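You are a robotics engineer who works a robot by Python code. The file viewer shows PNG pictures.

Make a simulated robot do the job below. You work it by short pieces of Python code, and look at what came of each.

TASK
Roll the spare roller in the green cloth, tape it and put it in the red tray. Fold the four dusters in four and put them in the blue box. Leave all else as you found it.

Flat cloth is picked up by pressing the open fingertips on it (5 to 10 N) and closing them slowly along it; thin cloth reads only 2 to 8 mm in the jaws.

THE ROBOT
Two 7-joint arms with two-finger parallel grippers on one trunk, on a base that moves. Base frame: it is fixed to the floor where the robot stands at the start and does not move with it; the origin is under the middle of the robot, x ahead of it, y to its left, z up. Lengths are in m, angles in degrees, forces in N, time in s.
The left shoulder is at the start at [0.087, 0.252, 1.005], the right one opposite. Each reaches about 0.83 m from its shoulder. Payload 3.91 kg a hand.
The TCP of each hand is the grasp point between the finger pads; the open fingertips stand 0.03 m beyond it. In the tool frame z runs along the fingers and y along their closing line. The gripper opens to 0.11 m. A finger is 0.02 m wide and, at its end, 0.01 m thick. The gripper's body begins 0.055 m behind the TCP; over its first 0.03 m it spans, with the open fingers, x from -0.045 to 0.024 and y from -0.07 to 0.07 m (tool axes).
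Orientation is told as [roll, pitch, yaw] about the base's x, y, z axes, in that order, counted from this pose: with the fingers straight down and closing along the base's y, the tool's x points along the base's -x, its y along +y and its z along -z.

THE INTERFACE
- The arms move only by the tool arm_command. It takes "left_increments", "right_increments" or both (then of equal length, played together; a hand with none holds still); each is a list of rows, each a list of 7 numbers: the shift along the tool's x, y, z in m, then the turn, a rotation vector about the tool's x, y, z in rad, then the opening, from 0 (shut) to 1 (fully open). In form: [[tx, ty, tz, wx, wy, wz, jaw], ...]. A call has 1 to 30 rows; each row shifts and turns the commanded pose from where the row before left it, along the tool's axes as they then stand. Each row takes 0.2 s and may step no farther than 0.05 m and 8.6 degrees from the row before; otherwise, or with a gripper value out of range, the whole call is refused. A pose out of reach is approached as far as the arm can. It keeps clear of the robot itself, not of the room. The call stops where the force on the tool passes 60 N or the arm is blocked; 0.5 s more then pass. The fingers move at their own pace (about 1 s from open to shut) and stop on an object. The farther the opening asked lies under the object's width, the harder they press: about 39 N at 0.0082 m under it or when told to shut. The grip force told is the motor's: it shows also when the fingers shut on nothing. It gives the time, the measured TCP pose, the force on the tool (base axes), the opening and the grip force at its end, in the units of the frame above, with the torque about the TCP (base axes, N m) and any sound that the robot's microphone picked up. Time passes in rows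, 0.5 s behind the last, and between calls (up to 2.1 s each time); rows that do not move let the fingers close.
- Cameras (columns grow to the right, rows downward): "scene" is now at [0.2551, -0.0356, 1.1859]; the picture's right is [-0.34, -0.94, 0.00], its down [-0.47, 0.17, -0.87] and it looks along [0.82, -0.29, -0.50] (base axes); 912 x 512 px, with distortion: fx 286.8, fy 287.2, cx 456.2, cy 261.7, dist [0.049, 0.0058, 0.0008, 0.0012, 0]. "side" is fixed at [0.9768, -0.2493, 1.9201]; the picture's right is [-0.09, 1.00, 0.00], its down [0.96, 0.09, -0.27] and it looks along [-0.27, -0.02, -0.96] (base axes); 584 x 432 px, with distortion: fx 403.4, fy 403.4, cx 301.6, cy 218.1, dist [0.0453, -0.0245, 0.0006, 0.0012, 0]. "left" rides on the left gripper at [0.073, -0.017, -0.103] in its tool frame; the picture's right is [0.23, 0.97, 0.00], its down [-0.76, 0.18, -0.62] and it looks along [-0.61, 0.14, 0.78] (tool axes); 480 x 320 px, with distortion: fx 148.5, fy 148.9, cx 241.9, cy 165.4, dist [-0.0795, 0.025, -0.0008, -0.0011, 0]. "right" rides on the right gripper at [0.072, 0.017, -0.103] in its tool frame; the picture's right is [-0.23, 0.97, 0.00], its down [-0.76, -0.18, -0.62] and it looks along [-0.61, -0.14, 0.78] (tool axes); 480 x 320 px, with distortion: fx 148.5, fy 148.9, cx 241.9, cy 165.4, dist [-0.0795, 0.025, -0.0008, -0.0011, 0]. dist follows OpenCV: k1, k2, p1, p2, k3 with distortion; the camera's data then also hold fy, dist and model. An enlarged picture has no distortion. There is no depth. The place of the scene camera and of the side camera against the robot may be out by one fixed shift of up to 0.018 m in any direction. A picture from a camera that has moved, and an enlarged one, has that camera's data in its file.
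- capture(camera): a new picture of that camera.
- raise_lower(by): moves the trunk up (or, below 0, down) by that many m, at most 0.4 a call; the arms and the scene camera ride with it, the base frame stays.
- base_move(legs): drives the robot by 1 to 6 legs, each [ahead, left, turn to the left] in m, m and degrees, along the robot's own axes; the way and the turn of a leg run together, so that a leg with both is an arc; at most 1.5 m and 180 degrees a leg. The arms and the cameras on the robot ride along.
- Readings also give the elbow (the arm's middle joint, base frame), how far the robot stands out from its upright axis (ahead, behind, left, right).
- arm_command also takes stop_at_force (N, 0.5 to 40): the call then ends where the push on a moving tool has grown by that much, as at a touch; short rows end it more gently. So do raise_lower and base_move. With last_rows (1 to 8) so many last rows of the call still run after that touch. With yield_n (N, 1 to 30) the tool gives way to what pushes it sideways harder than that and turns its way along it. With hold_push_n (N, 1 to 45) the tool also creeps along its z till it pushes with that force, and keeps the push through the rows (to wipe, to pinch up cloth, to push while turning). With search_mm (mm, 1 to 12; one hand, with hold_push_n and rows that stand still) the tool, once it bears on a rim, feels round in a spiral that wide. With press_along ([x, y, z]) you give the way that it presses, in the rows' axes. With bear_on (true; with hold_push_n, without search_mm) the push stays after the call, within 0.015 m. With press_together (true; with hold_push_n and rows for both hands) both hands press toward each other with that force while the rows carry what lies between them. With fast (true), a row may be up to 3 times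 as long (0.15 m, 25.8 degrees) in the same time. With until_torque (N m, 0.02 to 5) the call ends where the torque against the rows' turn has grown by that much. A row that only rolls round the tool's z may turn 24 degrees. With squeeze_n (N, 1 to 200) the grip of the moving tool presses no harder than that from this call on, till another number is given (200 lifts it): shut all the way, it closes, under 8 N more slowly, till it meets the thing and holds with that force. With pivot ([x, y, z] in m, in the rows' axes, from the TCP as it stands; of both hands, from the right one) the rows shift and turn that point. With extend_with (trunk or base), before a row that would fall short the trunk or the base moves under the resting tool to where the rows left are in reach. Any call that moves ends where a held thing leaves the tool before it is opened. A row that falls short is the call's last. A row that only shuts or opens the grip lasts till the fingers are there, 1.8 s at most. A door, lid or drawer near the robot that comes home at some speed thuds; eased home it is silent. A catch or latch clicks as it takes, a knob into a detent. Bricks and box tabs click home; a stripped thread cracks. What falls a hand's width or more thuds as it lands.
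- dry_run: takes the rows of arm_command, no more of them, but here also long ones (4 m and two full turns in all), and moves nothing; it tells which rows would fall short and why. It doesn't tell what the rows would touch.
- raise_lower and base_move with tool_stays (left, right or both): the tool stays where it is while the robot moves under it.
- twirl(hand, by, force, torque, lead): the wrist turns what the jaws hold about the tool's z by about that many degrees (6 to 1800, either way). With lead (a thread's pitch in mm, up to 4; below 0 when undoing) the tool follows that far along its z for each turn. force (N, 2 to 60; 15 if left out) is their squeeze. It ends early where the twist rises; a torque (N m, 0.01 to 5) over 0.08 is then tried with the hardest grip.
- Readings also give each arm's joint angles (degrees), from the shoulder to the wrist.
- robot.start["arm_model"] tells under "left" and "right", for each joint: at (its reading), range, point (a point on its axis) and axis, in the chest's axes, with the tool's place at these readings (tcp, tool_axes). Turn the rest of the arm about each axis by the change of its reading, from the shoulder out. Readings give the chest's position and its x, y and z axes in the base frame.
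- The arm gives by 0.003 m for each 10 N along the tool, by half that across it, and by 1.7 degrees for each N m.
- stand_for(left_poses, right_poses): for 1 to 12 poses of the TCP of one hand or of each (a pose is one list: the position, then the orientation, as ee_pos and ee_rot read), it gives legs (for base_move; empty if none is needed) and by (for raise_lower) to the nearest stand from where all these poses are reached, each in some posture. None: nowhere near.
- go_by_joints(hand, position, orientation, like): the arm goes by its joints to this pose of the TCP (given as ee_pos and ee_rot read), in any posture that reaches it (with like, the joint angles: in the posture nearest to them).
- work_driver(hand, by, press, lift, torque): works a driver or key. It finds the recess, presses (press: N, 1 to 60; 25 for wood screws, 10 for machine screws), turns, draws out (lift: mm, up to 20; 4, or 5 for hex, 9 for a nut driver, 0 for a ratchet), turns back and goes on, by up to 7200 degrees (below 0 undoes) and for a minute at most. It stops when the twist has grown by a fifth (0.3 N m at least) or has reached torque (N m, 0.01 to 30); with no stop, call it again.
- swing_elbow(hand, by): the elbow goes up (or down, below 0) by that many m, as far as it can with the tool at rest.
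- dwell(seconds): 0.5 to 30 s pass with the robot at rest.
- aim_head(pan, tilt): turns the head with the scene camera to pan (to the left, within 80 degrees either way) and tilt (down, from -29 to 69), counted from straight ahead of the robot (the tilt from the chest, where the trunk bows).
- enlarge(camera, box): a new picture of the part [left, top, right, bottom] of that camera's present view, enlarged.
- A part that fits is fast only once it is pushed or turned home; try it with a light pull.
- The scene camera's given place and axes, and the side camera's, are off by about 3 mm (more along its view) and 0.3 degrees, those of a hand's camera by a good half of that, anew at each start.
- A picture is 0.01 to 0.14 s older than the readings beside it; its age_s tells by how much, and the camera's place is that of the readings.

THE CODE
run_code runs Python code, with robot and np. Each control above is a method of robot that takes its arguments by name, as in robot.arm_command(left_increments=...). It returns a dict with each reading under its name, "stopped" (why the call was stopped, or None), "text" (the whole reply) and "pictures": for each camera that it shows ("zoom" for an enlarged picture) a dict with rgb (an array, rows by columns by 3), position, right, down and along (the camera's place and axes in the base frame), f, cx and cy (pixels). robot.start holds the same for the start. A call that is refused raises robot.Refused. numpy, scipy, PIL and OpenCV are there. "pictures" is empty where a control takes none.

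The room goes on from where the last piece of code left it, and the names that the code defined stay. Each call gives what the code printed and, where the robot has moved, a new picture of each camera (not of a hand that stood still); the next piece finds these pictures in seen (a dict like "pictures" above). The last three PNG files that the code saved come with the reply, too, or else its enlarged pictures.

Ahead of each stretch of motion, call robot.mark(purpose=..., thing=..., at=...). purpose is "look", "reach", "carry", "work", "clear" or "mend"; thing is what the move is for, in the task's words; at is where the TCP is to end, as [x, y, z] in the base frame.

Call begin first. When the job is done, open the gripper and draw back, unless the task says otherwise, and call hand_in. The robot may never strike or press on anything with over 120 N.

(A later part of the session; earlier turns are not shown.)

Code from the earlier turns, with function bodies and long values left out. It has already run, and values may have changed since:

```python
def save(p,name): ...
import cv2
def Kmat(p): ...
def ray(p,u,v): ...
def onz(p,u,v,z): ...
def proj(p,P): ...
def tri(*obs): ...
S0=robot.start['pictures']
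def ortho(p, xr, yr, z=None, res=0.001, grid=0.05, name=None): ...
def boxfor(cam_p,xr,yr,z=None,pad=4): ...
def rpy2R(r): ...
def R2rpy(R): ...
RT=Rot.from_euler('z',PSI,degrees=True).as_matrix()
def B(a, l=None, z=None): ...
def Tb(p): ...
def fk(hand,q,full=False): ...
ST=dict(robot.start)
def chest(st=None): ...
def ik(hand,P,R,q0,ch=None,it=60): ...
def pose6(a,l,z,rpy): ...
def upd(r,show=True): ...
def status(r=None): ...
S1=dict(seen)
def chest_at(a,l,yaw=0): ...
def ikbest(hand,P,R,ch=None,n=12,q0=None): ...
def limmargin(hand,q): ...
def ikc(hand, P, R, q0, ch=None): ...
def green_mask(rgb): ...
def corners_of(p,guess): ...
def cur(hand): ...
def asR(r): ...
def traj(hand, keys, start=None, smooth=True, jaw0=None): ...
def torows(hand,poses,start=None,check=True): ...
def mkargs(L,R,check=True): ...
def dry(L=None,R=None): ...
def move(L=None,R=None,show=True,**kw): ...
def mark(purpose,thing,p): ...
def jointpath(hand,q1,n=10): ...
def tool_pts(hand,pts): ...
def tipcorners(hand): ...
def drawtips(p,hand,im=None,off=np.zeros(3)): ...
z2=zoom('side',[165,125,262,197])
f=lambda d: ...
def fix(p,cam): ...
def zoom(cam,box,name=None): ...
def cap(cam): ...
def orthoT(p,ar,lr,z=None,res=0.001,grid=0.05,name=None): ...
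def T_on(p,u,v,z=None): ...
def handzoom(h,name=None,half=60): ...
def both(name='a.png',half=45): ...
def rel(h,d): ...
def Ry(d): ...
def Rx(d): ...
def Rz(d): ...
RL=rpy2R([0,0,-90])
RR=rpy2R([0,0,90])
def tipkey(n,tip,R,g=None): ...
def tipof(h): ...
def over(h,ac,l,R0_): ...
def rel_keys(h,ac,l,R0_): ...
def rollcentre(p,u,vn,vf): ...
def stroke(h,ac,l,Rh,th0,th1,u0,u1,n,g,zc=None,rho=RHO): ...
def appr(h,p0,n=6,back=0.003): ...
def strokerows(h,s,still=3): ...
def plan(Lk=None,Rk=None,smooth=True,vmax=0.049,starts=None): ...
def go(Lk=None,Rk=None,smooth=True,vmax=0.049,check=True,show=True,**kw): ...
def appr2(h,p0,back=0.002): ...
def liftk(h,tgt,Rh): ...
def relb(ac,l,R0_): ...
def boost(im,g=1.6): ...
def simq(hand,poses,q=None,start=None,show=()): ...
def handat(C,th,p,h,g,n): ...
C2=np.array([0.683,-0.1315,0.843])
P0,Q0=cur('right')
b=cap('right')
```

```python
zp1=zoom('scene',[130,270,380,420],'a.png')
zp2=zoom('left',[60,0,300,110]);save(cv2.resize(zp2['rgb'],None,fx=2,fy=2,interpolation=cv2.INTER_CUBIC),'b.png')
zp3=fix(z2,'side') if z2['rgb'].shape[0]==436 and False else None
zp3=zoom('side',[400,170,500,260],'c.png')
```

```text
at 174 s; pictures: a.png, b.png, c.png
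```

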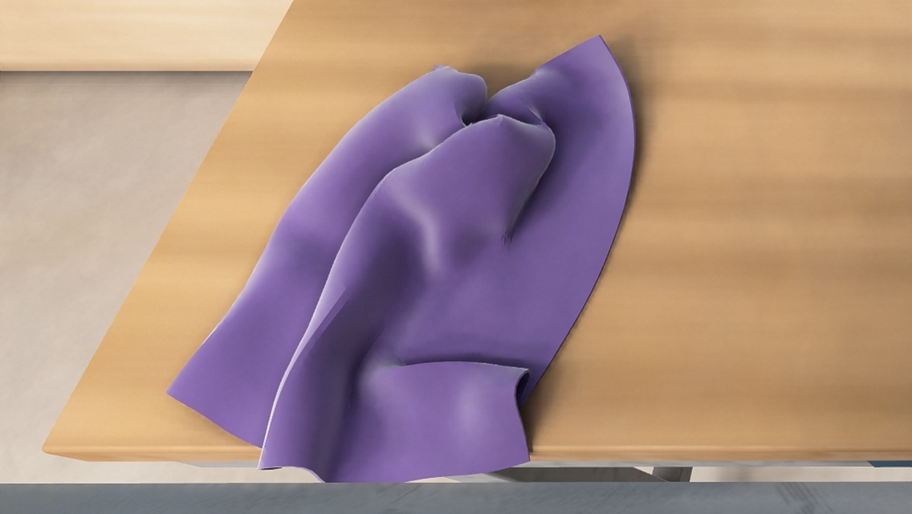

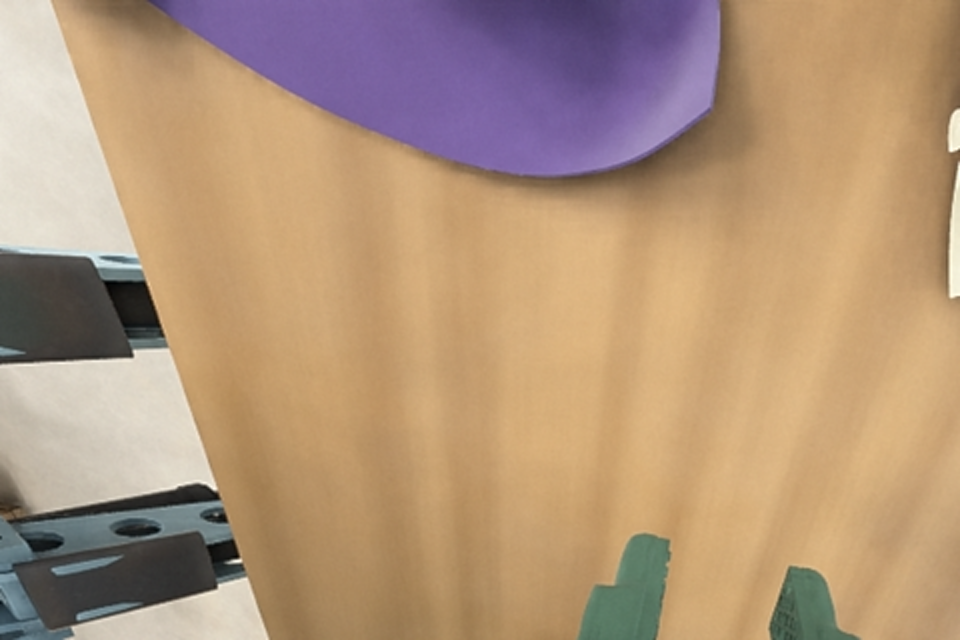

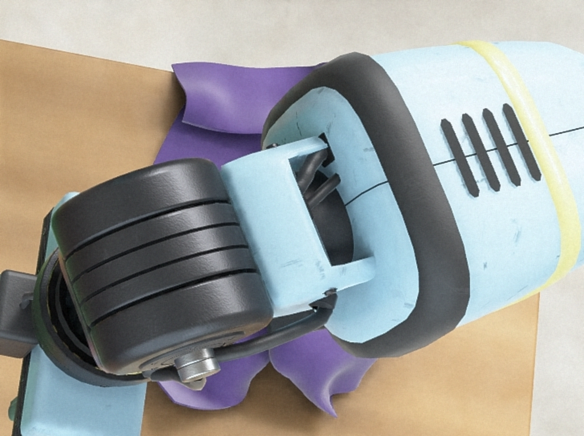

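```python
z2s=fix(S0['side'],'side')
for n,a_,b_ in[('B',(528,460),(171,64)),('C',(601,35),(158,392)),('D',(440,66),(333,416)),('Bfold',(528,370),(182,122))]:
    X,e=tri((zp1,*a_),(zp3,*b_));print(n,Tb(X),e)
X,e=tri((zp1,167,393),(z2s,484.5,200.5));print('A',Tb(X),e,T_on(zp1,167,393,0.821))
for uv in[(215,330),(255,445),(200,413)]: print('A edges',T_on(zp1,*uv,0.823))
zb=zoom('scene',[240,365,320,420],'a.png');zb2=zoom('side',[412,175,452,205],'b.png')
pr=cap('right');print(proj(pr,B(0.505,0.12,0.84)))
```

```text
B [0.5005 0.1217 0.8147] [0.0003, 0.0003]
C [0.7097 0.1323 0.8494] [0.0035, 0.0035]
D [0.7003 0.2324 0.8301] [0.0001, 0.0001]
Bfold [0.5387 0.131  0.8216] [0.0006, 0.0006]
A [0.5262 0.289  0.8312] [0.0009, 0.0009] [0.528  0.2992 0.821 ]
A edges [0.5566 0.2899 0.823 ]
A edges [0.5052 0.2447 0.823 ]
A edges [0.5188 0.2772 0.823 ]
[[364.5264 258.2873]]
at 174 s; pictures: a.png, b.png
```

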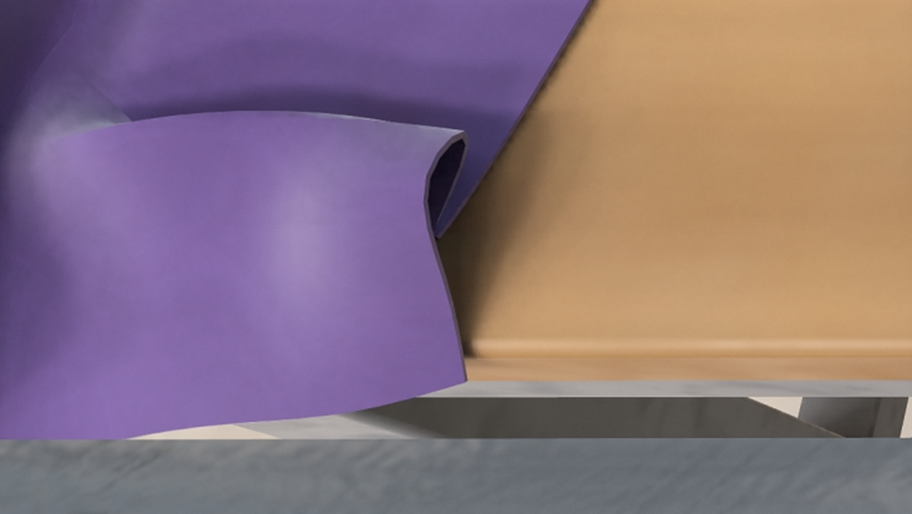

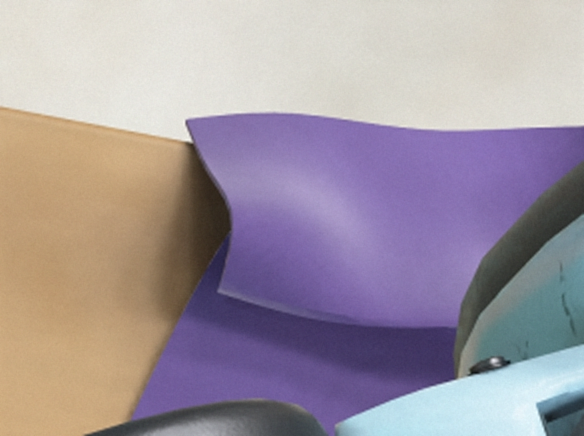

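```python
zc=zoom('side',[255,0,475,165]);save(cv2.resize(zc['rgb'],None,fx=1.6,fy=1.6,interpolation=cv2.INTER_CUBIC),'a.png')
save(cv2.resize(S1['side']['rgb'][0:170,300:520],None,fx=4,fy=4,interpolation=cv2.INTER_CUBIC),'b.png')
save(cv2.resize(cap('left')['rgb'],None,fx=2,fy=2),'c.png')
```

```text
at 174 s; pictures: a.png, b.png, c.png
```

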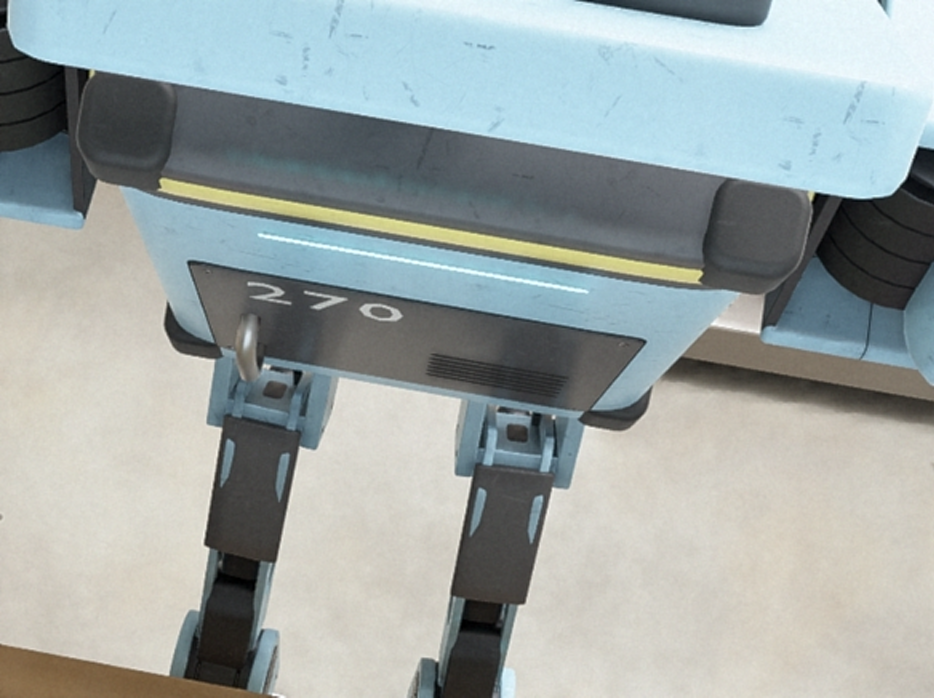

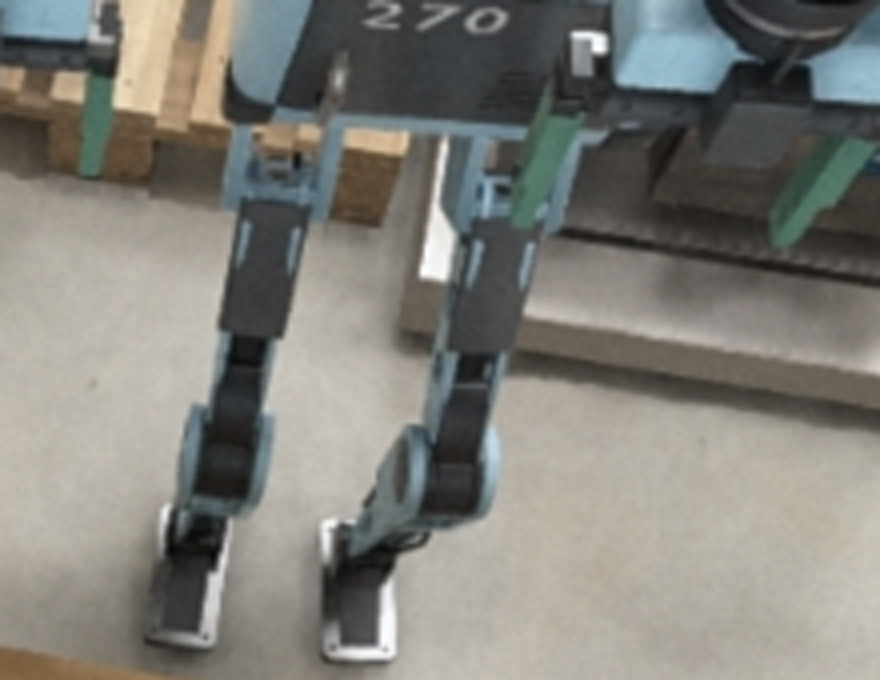

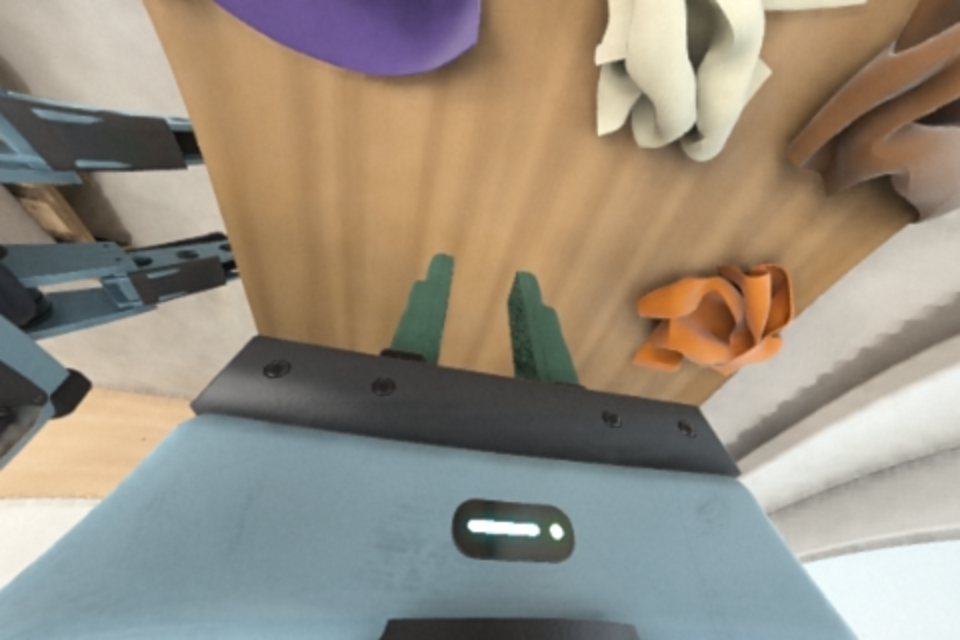

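```python
def in_robot(p,xyh):
    p=dict(p);R=Rz(xyh[2]).T
    p['position']=R@(np.array(p['position'])-[xyh[0],xyh[1],0])
    for k in('right','down','along'): p[k]=R@np.array(p[k])
    return p
p1=in_robot(fix(S1['side'],'side'),[-0.0015,0.0018,-0.3]);p2=in_robot(zc,ST['robot x, y, heading'])
print('plate bottom right',tri((p1,300+278/4,108/4),(p2,219/1.6,343/1.6)))
print('handle',tri((p1,300+335/4,112/4),(p2,245/1.6,372/1.6)))
print('knee',tri((p1,300+455/4,470/4),(p2,470/1.6,690/1.6)))
print('thigh',tri((p1,300+252/4,335/4),(p2,243/1.6,554/1.6)))
def feas(h,p,R,ch):
    best=None
    for q0 in([105,25,-100,100,82,-77,0],[90,-5,-80,70,80,-85,0],[110,60,-90,120,90,-85,0]):
        q0=np.array(q0,float);yaw=R2rpy(R)[2]
        q0[6]=np.clip((75-yaw) if h=='right' else (75+yaw),-165,165)
        q,e,el=ikc(h,B(p),RT@R,q0,ch)
        if e<2e-3 and (best is None or limmargin(h,q)>best[0]): best=(round(limmargin(h,q)),np.round(q).astype(int),np.round(Tb(el),2))
    return best
tests=[('right',[0.71,0.12,0.87],rpy2R([15,0,45])),('left',[0.70,0.235,0.86],rpy2R([0,0,-45])),('right',[0.65,-0.15,0.86],RR),('left',[0.65,0.1,0.86],RL),('right',[0.88,-0.15,0.86],RR),('left',[0.88,0.1,0.86],RL),('right',[0.8,-0.15,1.16],Rx(25)@RR),('left',[0.8,0.1,1.16],Rx(-25)@RL),('right',[0.8,-0.15,1.16],Rx(45)@RR),('left',[0.8,0.1,1.16],Rx(-45)@RL),('right',[1.02,-0.40,0.88],rpy2R([0,0,0])),('right',[1.02,-0.2,1.03],rpy2R([0,0,0])),('right',[1.02,-0.2,1.03],rpy2R([0,-10,0])),('left',[1.07,0.28,0.86],rpy2R([0,-15,0])),('right',[1.0,-0.03,0.88],rpy2R([0,-10,0])),('left',[1.0,0.0,0.88],rpy2R([0,-10,0]))]
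for a_,l_ in[(0.35,-0.02),(0.38,-0.02)]:
    ch=chest_at(a_,l_);print('stand',a_,l_)
    for h,p,R in tests: print(' ',h[0],p,np.round(R2rpy(R)),feas(h,p,R,ch))
```

```text
plate bottom right (array([ 0.0068, -0.1281,  0.8473]), [0.0053, 0.0053])
handle (array([ 0.0829, -0.0965,  0.9332]), [0.0052, 0.0052])
knee (array([0.031 , 0.1315, 0.3868]), [0.0136, 0.0136])
thigh (array([ 0.0079, -0.1036,  0.5476]), [0.0035, 0.0035])
stand 0.35 -0.02
  r [0.71, 0.12, 0.87] [15.  0. 45.] (19, array([ 99,  -4, -93,  88,  86, -76,  46]), array([ 0.73, -0.22,  1.08]))
  l [0.7, 0.235, 0.86] [  0.   0. -45.] (11, array([ 93,  63, -90, 133,  70, -83,  26]), array([0.57, 0.51, 1.1 ]))
  r [0.65, -0.15, 0.86] [ 0.  0. 90.] (8, array([ 103,   37, -104,  136,   69,  -83,   12]), array([ 0.68, -0.45,  1.1 ]))
  l [0.65, 0.1, 0.86] [  0.   0. -90.] (8, array([ 103,   36, -104,  136,   69,  -83,   12]), array([0.69, 0.4 , 1.1 ]))
  r [0.88, -0.15, 0.86] [ 0.  0. 90.] (35, array([105,  28, -96,  89,  82, -80, -28]), array([ 0.71, -0.4 ,  1.11]))
  l [0.88, 0.1, 0.86] [  0.   0. -90.] (35, array([105,  27, -96,  88,  82, -80, -28]), array([0.71, 0.35, 1.11]))
  r [0.8, -0.15, 1.16] [  0. -25.  90.] (28, array([125,  44, -73, 107, 115, -87, -21]), array([ 0.66, -0.48,  1.22]))
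  l [0.8, 0.1, 1.16] [ -0. -25. -90.] (28, array([125,  43, -73, 107, 114, -87, -21]), array([0.67, 0.43, 1.22]))
  r [0.8, -0.15, 1.16] [  0. -45.  90.] (33, array([107,  49, -57, 111, 116, -77, -25]), array([ 0.65, -0.51,  1.15]))
  l [0.8, 0.1, 1.16] [ -0. -45. -90.] (33, array([107,  48, -57, 111, 115, -77, -25]), array([0.65, 0.46, 1.15]))
  r [1.02, -0.4, 0.88] [0. 0. 0.] (31, array([102,  27, -79,  33,  79, -84,   5]), array([ 0.71, -0.4 ,  1.11]))
  r [1.02, -0.2, 1.03] [0. 0. 0.] (21, array([120,  13, -92,  42,  95, -94,  29]), array([ 0.74, -0.32,  1.2 ]))
  r [1.02, -0.2, 1.03] [  0. -10.   0.] (29, array([119,  21, -90,  59,  87, -86,  38]), array([ 0.73, -0.37,  1.19]))
  l [1.07, 0.28, 0.86] [  0. -15.   0.] (35, array([ 98,  22, -72,  37,  67, -70,  15]), array([0.72, 0.33, 1.08]))
  r [1.0, -0.03, 0.88] [  0. -10.   0.] (21, array([103,  -2, -86,  43,  72, -78,  47]), array([ 0.73, -0.23,  1.1 ]))
  l [1.0, 0.0, 0.88] [  0. -10.   0.] (23, array([102,   0, -85,  47,  71, -79,  47]), array([0.74, 0.2 , 1.1 ]))
stand 0.38 -0.02
  r [0.71, 0.12, 0.87] [15.  0. 45.] (19, array([ 99,  -4, -94,  93,  84, -76,  51]), array([ 0.76, -0.22,  1.07]))
  l [0.7, 0.235, 0.86] [  0.   0. -45.] (6, array([ 92,  65, -91, 138,  68, -83,  30]), array([0.59, 0.52, 1.1 ]))
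  r [0.65, -0.15, 0.86] [ 0.  0. 90.] (3, array([ 102,   37, -105,  141,   66,  -84,   17]), array([ 0.71, -0.45,  1.09]))
  l [0.65, 0.1, 0.86] [  0.   0. -90.] (3, array([ 104,   35, -107,  141,   67,  -82,   19]), array([0.72, 0.4 , 1.1 ]))
  r [0.88, -0.15, 0.86] [ 0.  0. 90.] (35, array([104,  30, -96,  96,  80, -80, -23]), array([ 0.74, -0.42,  1.11]))
  l [0.88, 0.1, 0.86] [  0.   0. -90.] (35, array([104,  29, -96,  96,  80, -80, -22]), array([0.74, 0.37, 1.11]))
  r [0.8, -0.15, 1.16] [  0. -25.  90.] (29, array([125,  46, -73, 114, 116, -86, -17]), array([ 0.68, -0.49,  1.22]))
  l [0.8, 0.1, 1.16] [ -0. -25. -90.] (29, array([125,  45, -73, 113, 115, -86, -16]), array([0.69, 0.45, 1.22]))
  r [0.8, -0.15, 1.16] [  0. -45.  90.] (27, array([105,  51, -53, 117, 116, -77, -21]), array([ 0.67, -0.52,  1.14]))
  l [0.8, 0.1, 1.16] [ -0. -45. -90.] (27, array([107,  51, -56, 117, 116, -75, -21]), array([0.67, 0.47, 1.15]))
  r [1.02, -0.4, 0.88] [0. 0. 0.] (32, array([103,  37, -86,  52,  84, -83,  15]), array([ 0.72, -0.45,  1.11]))
  r [1.02, -0.2, 1.03] [0. 0. 0.] (22, array([121,  21, -94,  58,  96, -93,  37]), array([ 0.76, -0.36,  1.2 ]))
  r [1.02, -0.2, 1.03] [  0. -10.   0.] (29, array([121,  26, -91,  71,  88, -86,  45]), array([ 0.75, -0.39,  1.2 ]))
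  l [1.07, 0.28, 0.86] [  0. -15.   0.] (44, array([ 96,  30, -76,  55,  69, -71,  24]), array([0.73, 0.37, 1.08]))
  r [1.0, -0.03, 0.88] [  0. -10.   0.] (26, array([103,   3, -89,  58,  72, -79,  56]), array([ 0.77, -0.26,  1.1 ]))
  l [1.0, 0.0, 0.88] [  0. -10.   0.] (29, array([104,   6, -90,  60,  73, -79,  56]), array([0.77, 0.23, 1.1 ]))
at 174 s; pictures: none, as the robot has not moved
```

```python
mark('reach','purple duster',[0.71,0.12,0.88])
go(None,[(5,[0.69,-0.30,1.0],rpy2R([0,0,65]),0.035)],show=False)
r=upd(robot.base_move(legs=[[0.109,0.128,0.0]]));print(r['robot x, y, heading'],Tb(r['chest position']))
zp1=zoom('scene',[250,300,470,430],'a.png');zp3=zoom('side',[400,170,500,260],'b.png')
zl=zoom('left',[20,0,260,160]);save(cv2.resize(zl['rgb'],None,fx=2,fy=2,interpolation=cv2.INTER_CUBIC),'c.png')
```

```text
t=177.1 stopped=None
 L T[0.8554 0.1747 0.9839] rpyT[ -0.4  -0.4 -89.6] F[ 0.   0.  -0.3] gap 0.0298 grip 0 q[114  41 -90 103  91 -91 -28]
 R T[ 0.8031 -0.1656  0.9999] rpyT[ 0.   0.3 65.6] F[ 0.2  0.1 -0.1] gap 0.0352 grip 0 q[123  39 -97 115  96 -86  10]
[0.3566, -0.06, -6.0] [ 0.4003 -0.016   1.175 ]
at 177 s; pictures: scene, right, left, side, a.png, b.png, c.png
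```

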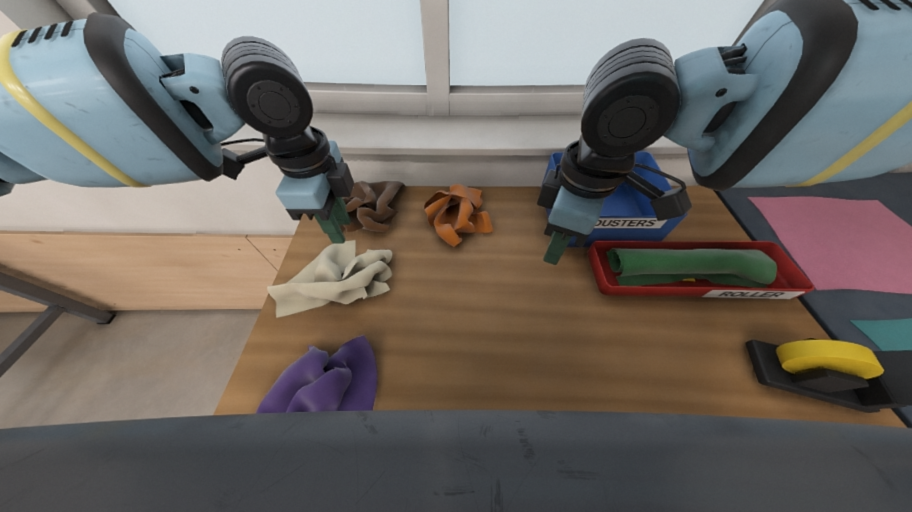

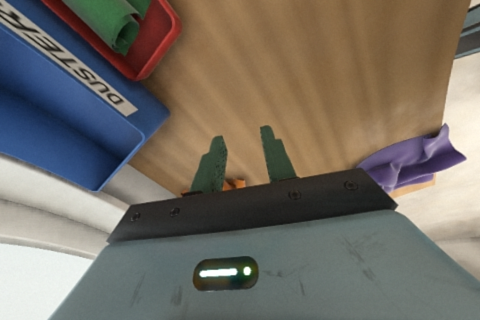

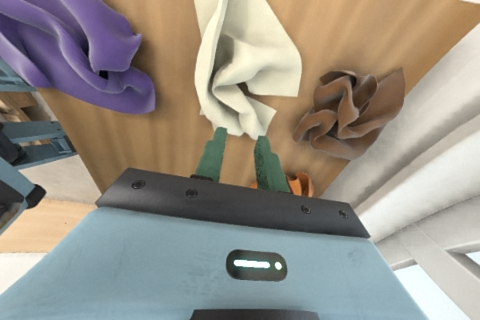

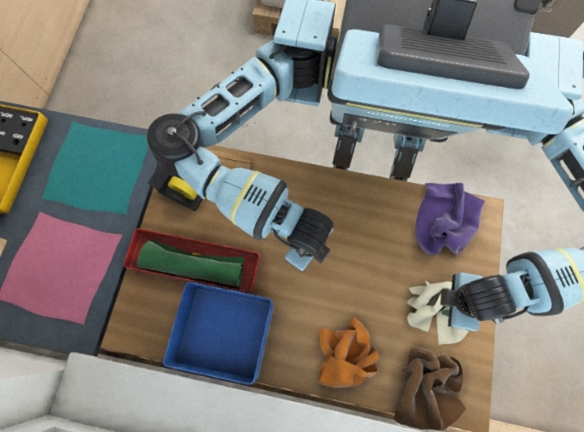

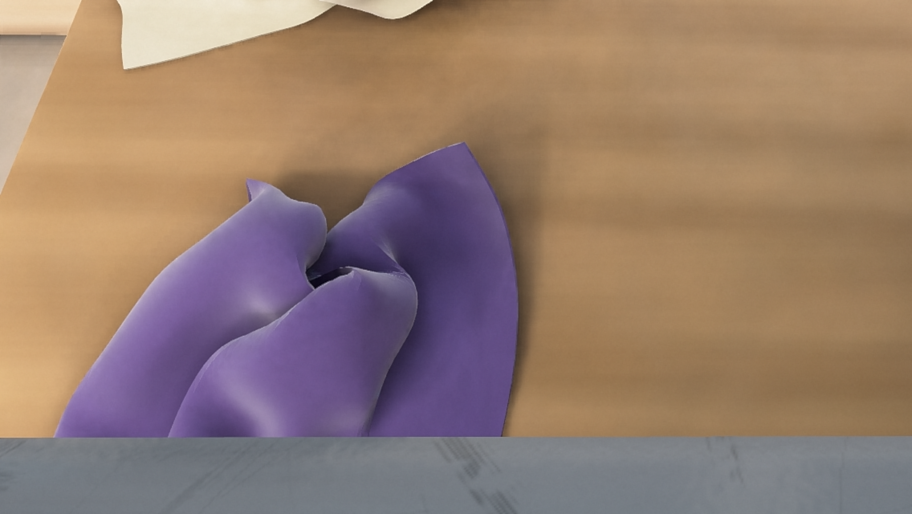

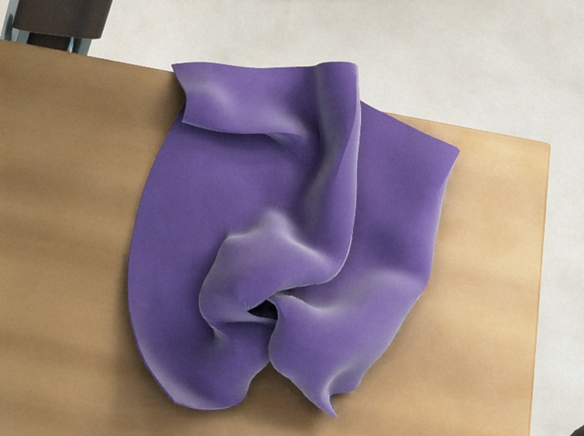

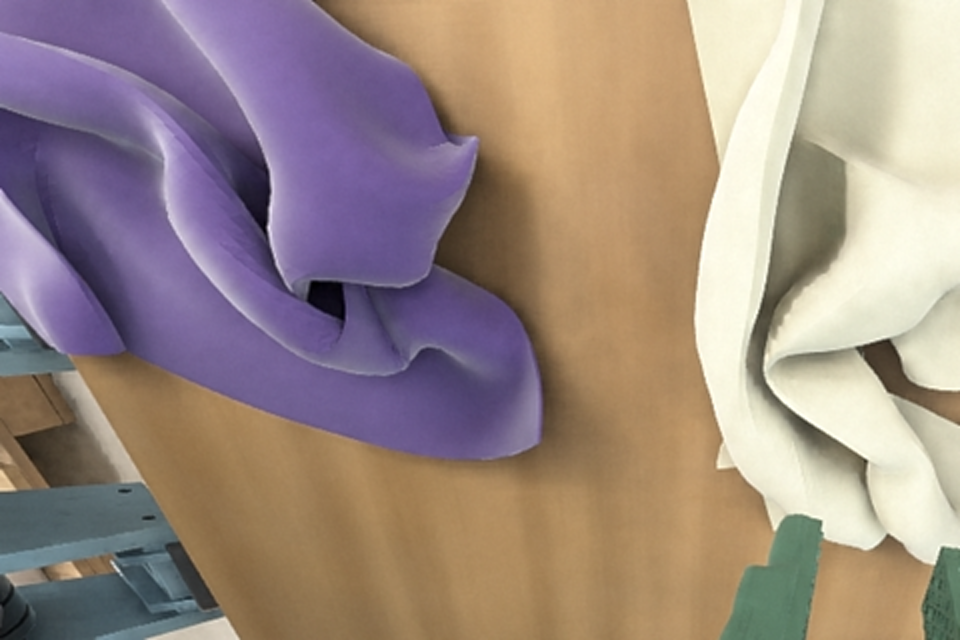

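```python
def T3(*obs):
    X,e=tri(*obs);return Tb(X),e
print('C',T3((zp1,464,142),(zp3,177,405),(zl,270,221.5)))
print('D',T3((zp1,248,179),(zp3,335,417),(zl,238,68.5)))
def epi(p1,uv,p2,poly):
    # point on a polyline in p2 that best meets the ray of uv in p1
    poly=np.array(poly,float);best=None
    for i in range(len(poly)-1):
        for s in np.linspace(0,1,30):
            q=poly[i]*(1-s)+poly[i+1]*s;X,e=tri((p1,*uv),(p2,*q))
            o,w=ray(p1,*uv);err=np.linalg.norm(np.cross(X-o,w))
            if best is None or err<best[0]: best=(err,Tb(X),q)
    return np.round(best[1],4),round(best[0],4)
edgeBC=[(177,405),(160,385),(145,360),(134,330),(128,290),(129,250),(137,210)]
for uv in[(480,170),(495,200),(510,240),(518,300),(514,370)]: print('BC',epi(zp1,uv,zp3,edgeBC))
edgeCD=[(177,405),(200,410),(225,409),(243,400),(252,380),(268,362)]
for uv in[(440,148),(410,162),(385,178),(365,203)]: print('CD',epi(zp1,uv,zp3,edgeCD))
a=zoom('left',[110,20,170,80]);b=zoom('scene',[295,335,345,375]);c=zoom('side',[440,235,475,262])
save(cv2.resize(a['rgb'],None,fx=1.6,fy=1.6),'a.png');save(b,'b.png');save(c,'c.png')
```

```text
C (array([0.7139, 0.1399, 0.8437]), [0.0017, 0.0021, 0.0016])
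D (array([0.7   , 0.2341, 0.8297]), [0.0002, 0.0007, 0.0006])
BC (array([0.7029, 0.1329, 0.8351]), np.float64(0.0001))
BC (array([0.6913, 0.1255, 0.8309]), np.float64(0.0001))
BC (array([0.6742, 0.1159, 0.8319]), np.float64(0.0))
BC (array([0.6391, 0.0965, 0.8784]), np.float64(0.0))
BC (array([0.6251, 0.108 , 0.8255]), np.float64(0.0005))
CD (array([0.7128, 0.1523, 0.8343]), np.float64(0.0001))
CD (array([0.7091, 0.1669, 0.8268]), np.float64(0.0001))
CD (array([0.7036, 0.1782, 0.8218]), np.float64(0.0001))
CD (array([0.6942, 0.1866, 0.8163]), np.float64(0.0))
at 177 s; pictures: a.png, b.png, c.png
```

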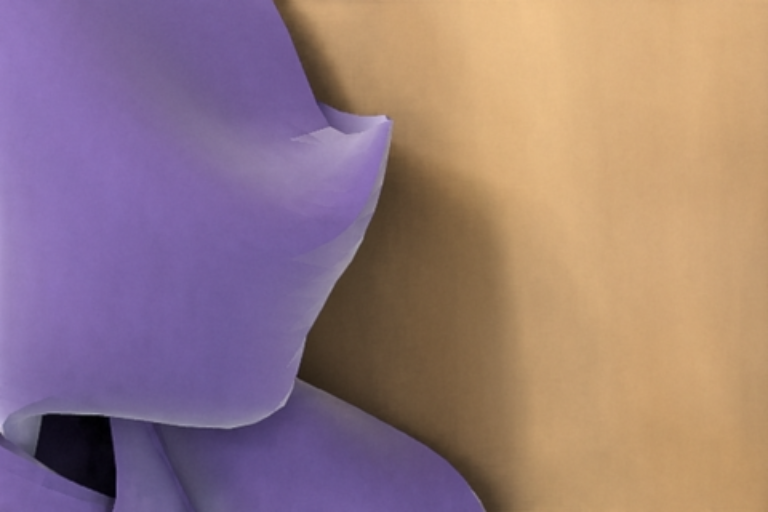

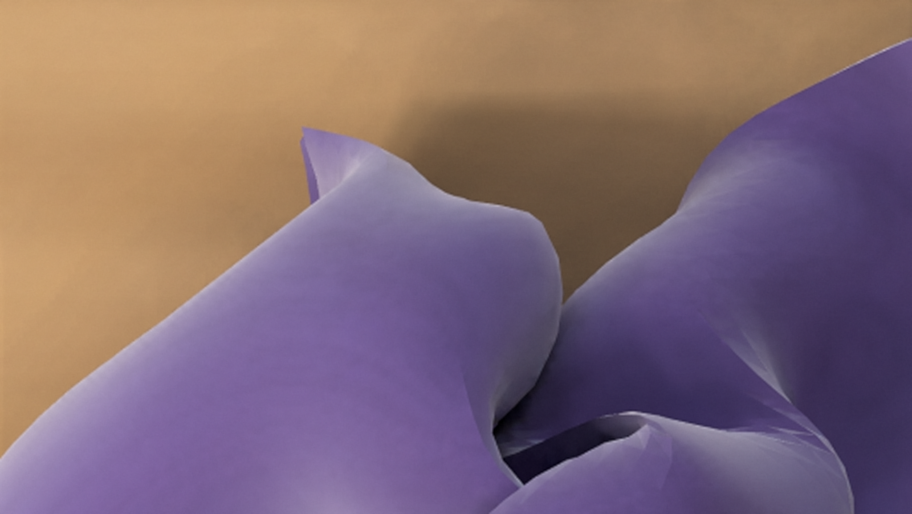

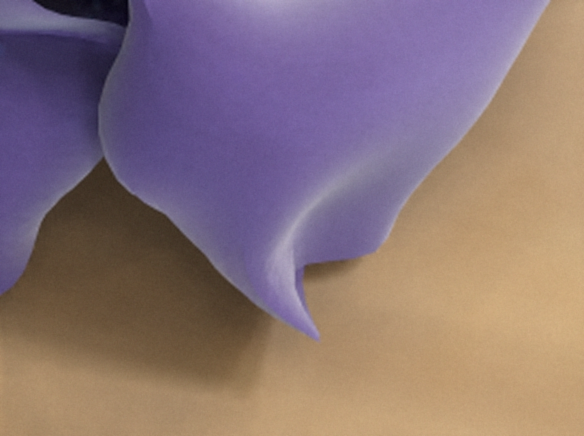

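```python
ZC=0.8535
def yawR(u,hand,pref):
    # hand orientation with the closing line along u, yaw nearest to pref
    y=np.degrees(np.arctan2(-u[0],u[1]));y=min([y+180*k for k in(-2,-1,0,1,2)],key=lambda v:abs(v-pref));return y
Cc=np.array([0.714,0.140,0]);u=np.array([-0.91,0.41,0]);u/=np.linalg.norm(u)
yaw=yawR(u,'right',60);Rg=rpy2R([0,0,yaw]);ctr=Cc+0.010*u;print(yaw,ctr)
mark('reach','purple duster',ctr+[0,0,ZC])
go([(6,[0.80,0.31,0.99],rpy2R([0,0,-70]),0.035),(2,None,None,None)],[(6,ctr+[0.015,-0.04,0.94],Rg,0.038),(2,ctr+[0,0,0.895],Rg,0.038)])
b=zoom('right',[165,85,315,185]);im=drawtips(b,'right',off=np.array([0,0,ZC+0.001-0.895]));uv=proj(b,B(0.714,0.140,0.8437))[0];cv2.circle(im,tuple(np.round(uv).astype(int)),3,(0,255,0),1);save(cv2.resize(im,None,fx=2,fy=2),'a.png')
```

```text
65.74608027568343 [0.7049 0.1441 0.    ]
t=179.5 stopped=None
 L T[0.7984 0.309  0.9916] rpyT[  0.2  -0.1 -70.4] F[-0.2 -0.2 -0.1] gap 0.0358 grip 0 q[115  66 -89 116  91 -92 -20]
 R T[0.7032 0.1423 0.8956] rpyT[-0.3  0.1 65.9] F[-0.1 -0.5 -0.2] gap 0.0384 grip 0 q[ 112  -14 -102   87   89  -78   36]
  >> left joints allow a turn about the tool's z of: [150.0, -190.0] | right joints allow a turn about the tool's z of: [140.0, -200.0] | stops so far: 1, the hardest at 63 N
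at 179 s; pictures: scene, right, left, side, a.png
```

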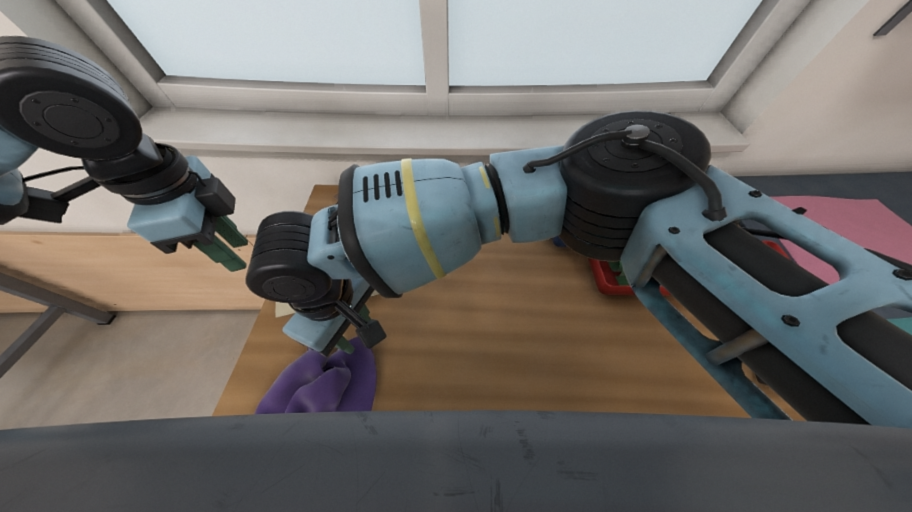

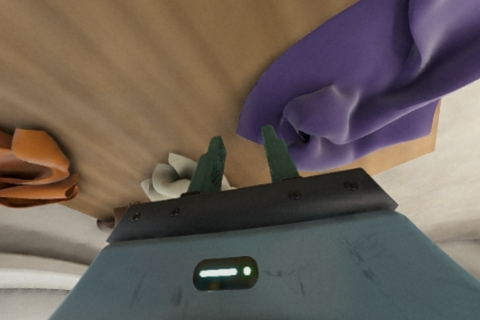

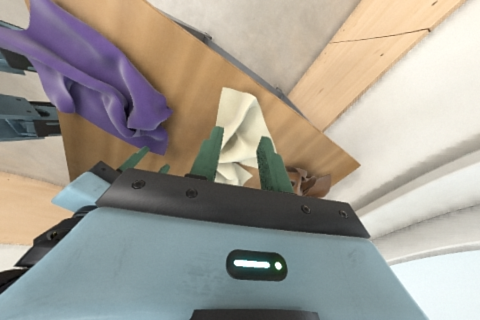

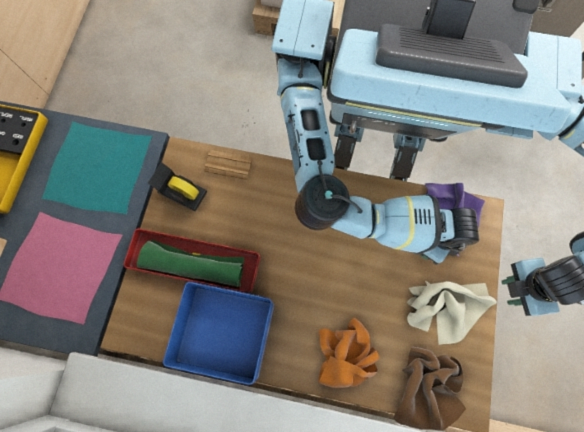

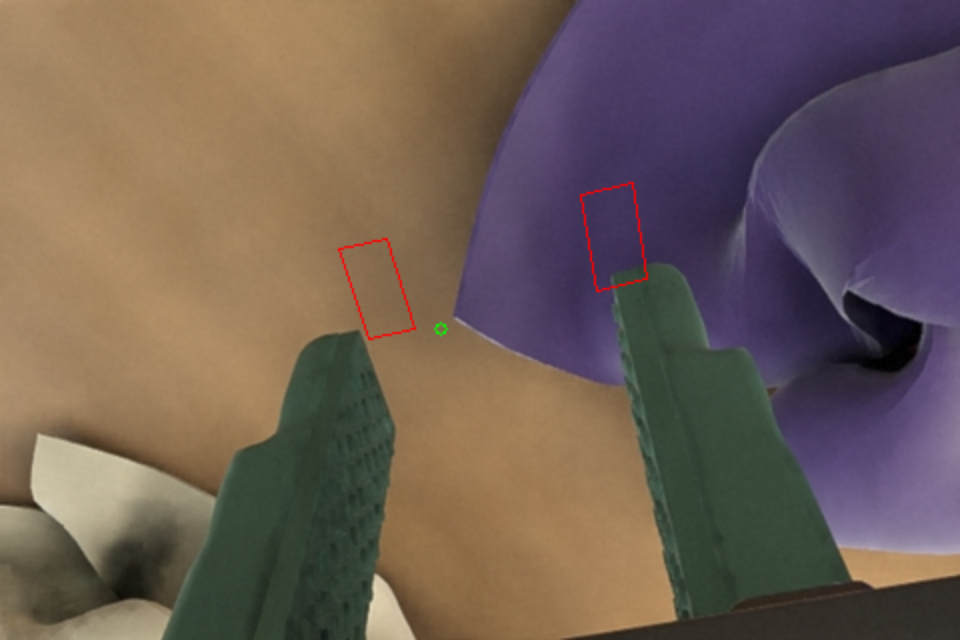

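```python
ctr=ctr+np.array([-0.001,-0.001,0])
go(None,[(3,ctr+[0,0,0.863],Rg,0.038),(2,ctr+[0,0,0.854],Rg,0.038)])
R=traj('right',[(2,None,None,0.038),(6,rel('right',0.016*u),None,0.0),(2,None,None,0.0)],smooth=False)
move(None,R,hold_push_n=5)
b=zoom('right',[180,90,300,170]);save(cv2.resize(b['rgb'],None,fx=2,fy=2),'a.png');a=zoom('left',[90,110,200,180]);save(cv2.resize(a['rgb'],None,fx=2,fy=2),'b.png')
```

```text
t=181.0 stopped=None
 L T[0.7984 0.3089 0.9914] rpyT[  0.2  -0.1 -69.8] F[ 0.2 -0.2  0.4] gap 0.0358 grip 0 q[115  65 -89 116  91 -91 -20]
 R T[0.704  0.1432 0.8544] rpyT[-0.  -0.4 65.8] F[-0.1 -0.4 -0.3] gap 0.0384 grip 0 q[ 108  -15 -106   84   86  -74   35]
  >> right joints allow a turn about the tool's z of: [140.0, -200.0] | stops so far: 1, the hardest at 63 N
t=183.2 stopped=None
 L T[0.7984 0.3088 0.9913] rpyT[  0.2  -0.1 -69.8] F[-0.1 -0.2  0.2] gap 0.0358 grip 0 q[115  65 -89 116  91 -92 -20]
 R T[0.6904 0.1499 0.8524] rpyT[ 0.2 -0.4 65.6] F[ 1.7 -0.5  4.8] gap 0.0019 grip 37 q[ 107  -16 -106   84   85  -75   37]
  >> left_mean force: [0.0, -0.34, 0.11] | right_mean force: [1.55, -0.46, 4.78] | right joints allow a turn about the tool's z of: [150.0, -140.0] | stops so far: 1, the hardest at 63 N
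at 183 s; pictures: scene, right, side, a.png, b.png
```

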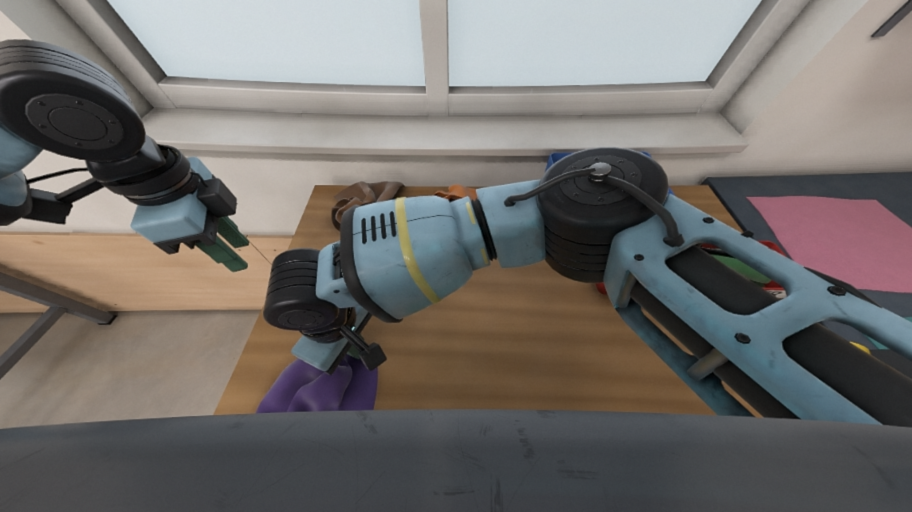

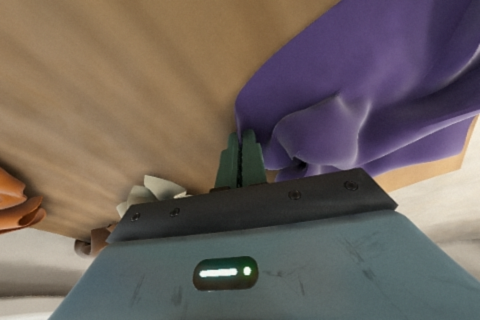

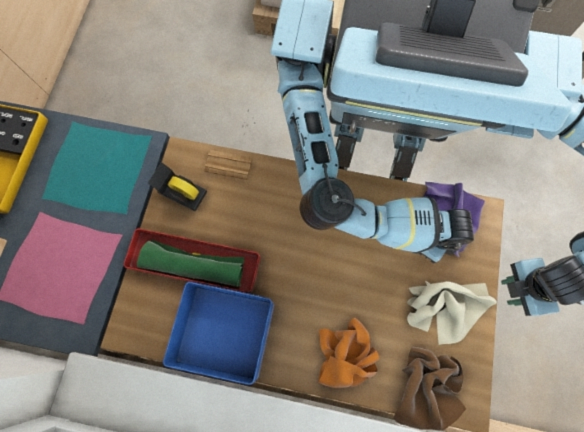

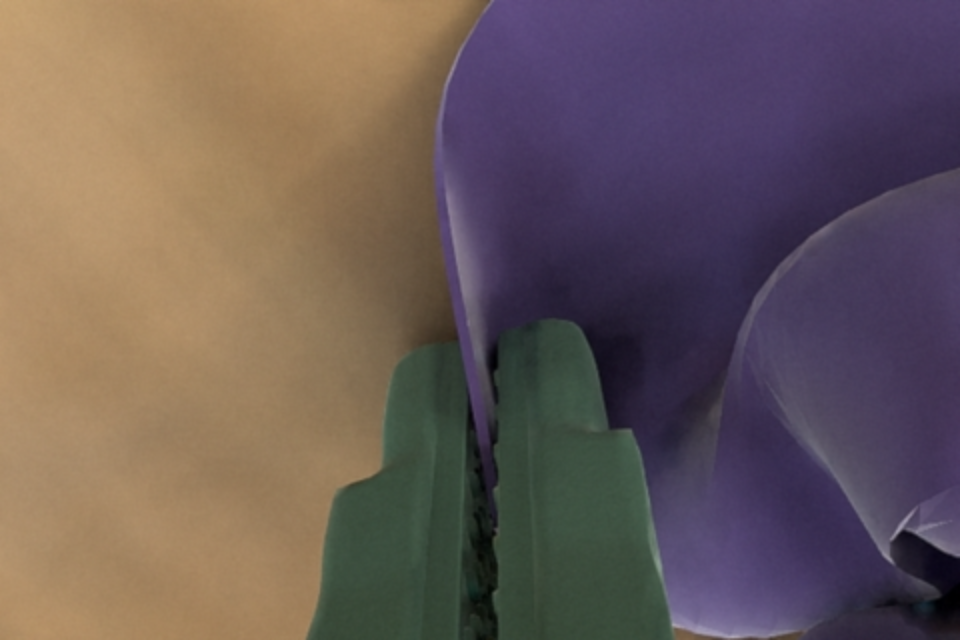

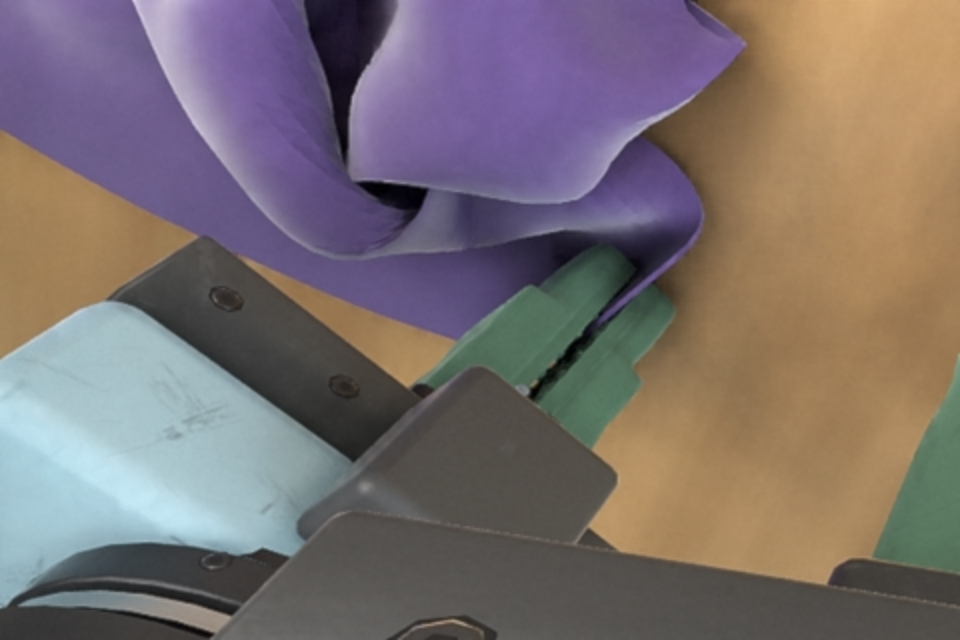

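```python
mark('work','purple duster',[0.78,-0.06,1.22])
go(None,[(3,[0.69,0.13,0.92],rpy2R([0,0,70]),0),(6,[0.73,0.02,1.10],Rx(10)@rpy2R([0,0,85]),0),(5,[0.78,-0.06,1.22],Rx(25)@RR,0)])
za=zoom('scene',[300,120,620,420],'a.png');zb=cap('left');save(cv2.resize(zb['rgb'],None,fx=2,fy=2),'b.png')
```

```text
t=186.5 stopped=None
 L T[0.7985 0.3088 0.9913] rpyT[  0.2  -0.1 -69.8] F[-0.2 -0.3  0.2] gap 0.0358 grip 0 q[115  65 -89 116  91 -91 -20]
 R T[ 0.7797 -0.0598  1.2181] rpyT[  0.2 -25.1  89.6] F[ 0.2 -0.9 -0.6] gap 0.0019 grip 37 q[126  29 -66 104 113 -91  -7]
  >> right joints allow a turn about the tool's z of: [200.0, -170.0] | stops so far: 1, the hardest at 63 N
at 188 s; pictures: scene, right, side, a.png, b.png
```

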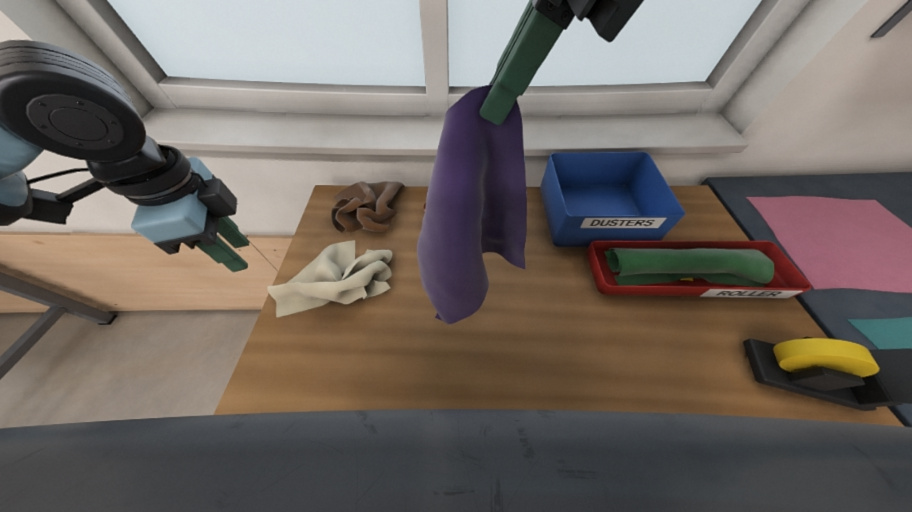

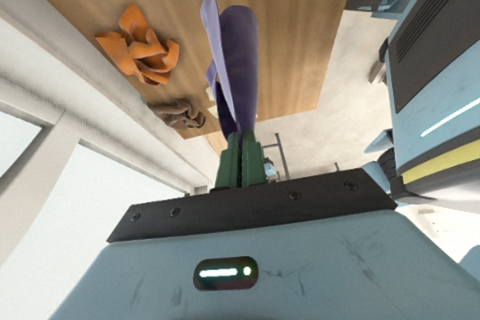

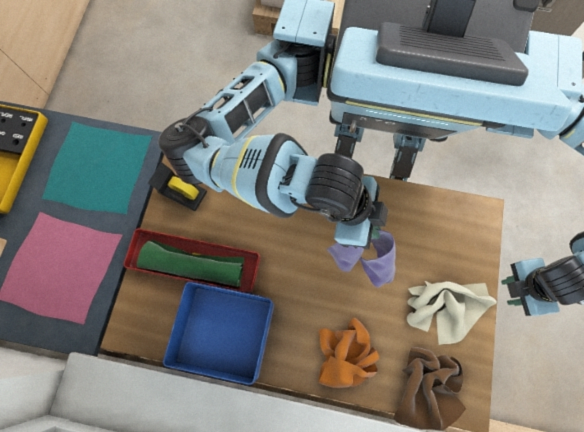

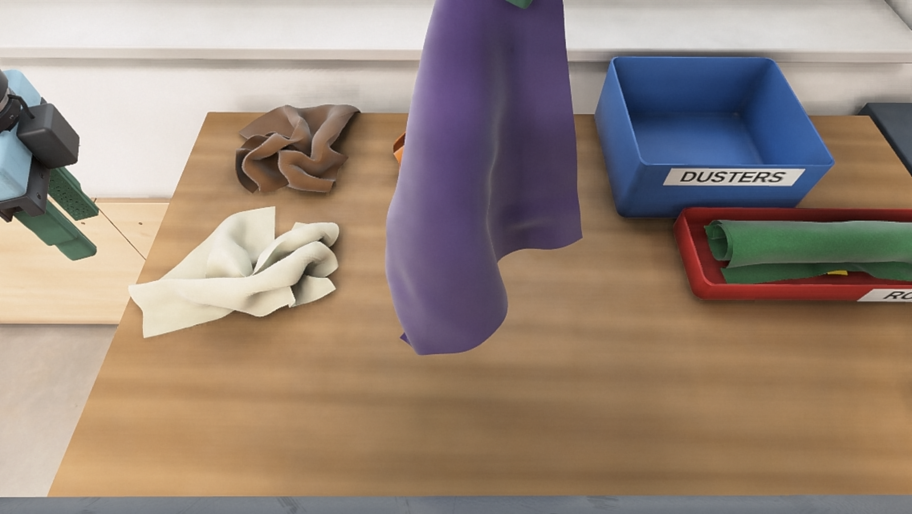

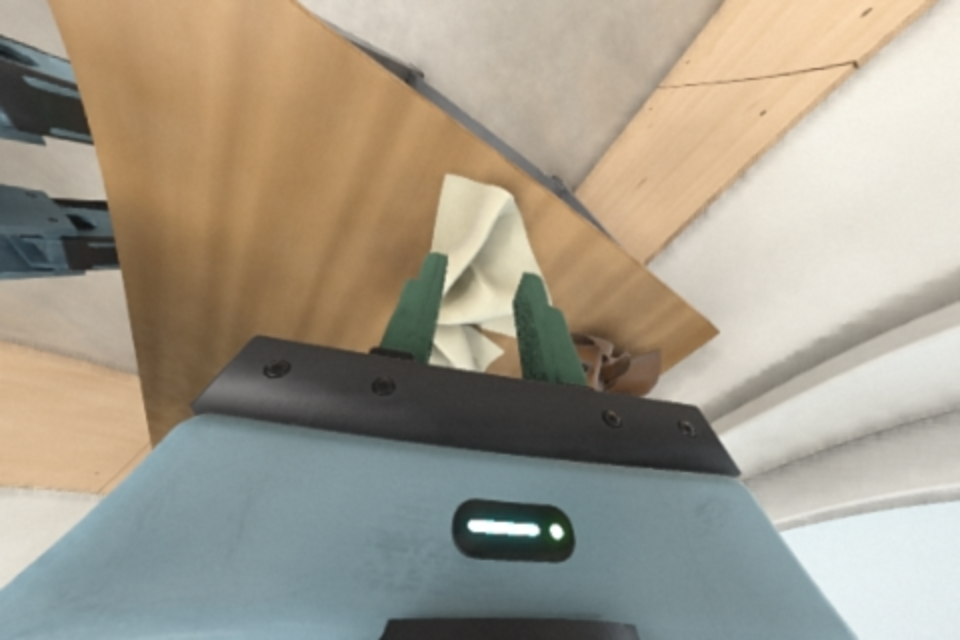

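```python
zs_=zoom('side',[315,215,415,295],'a.png');zr_=zoom('right',[160,0,300,140]);save(cv2.resize(zr_['rgb'],None,fx=2,fy=2),'b.png');za=zoom('scene',[380,70,580,335],'c.png')
```

```text
at 193 s; pictures: a.png, b.png, c.png
```

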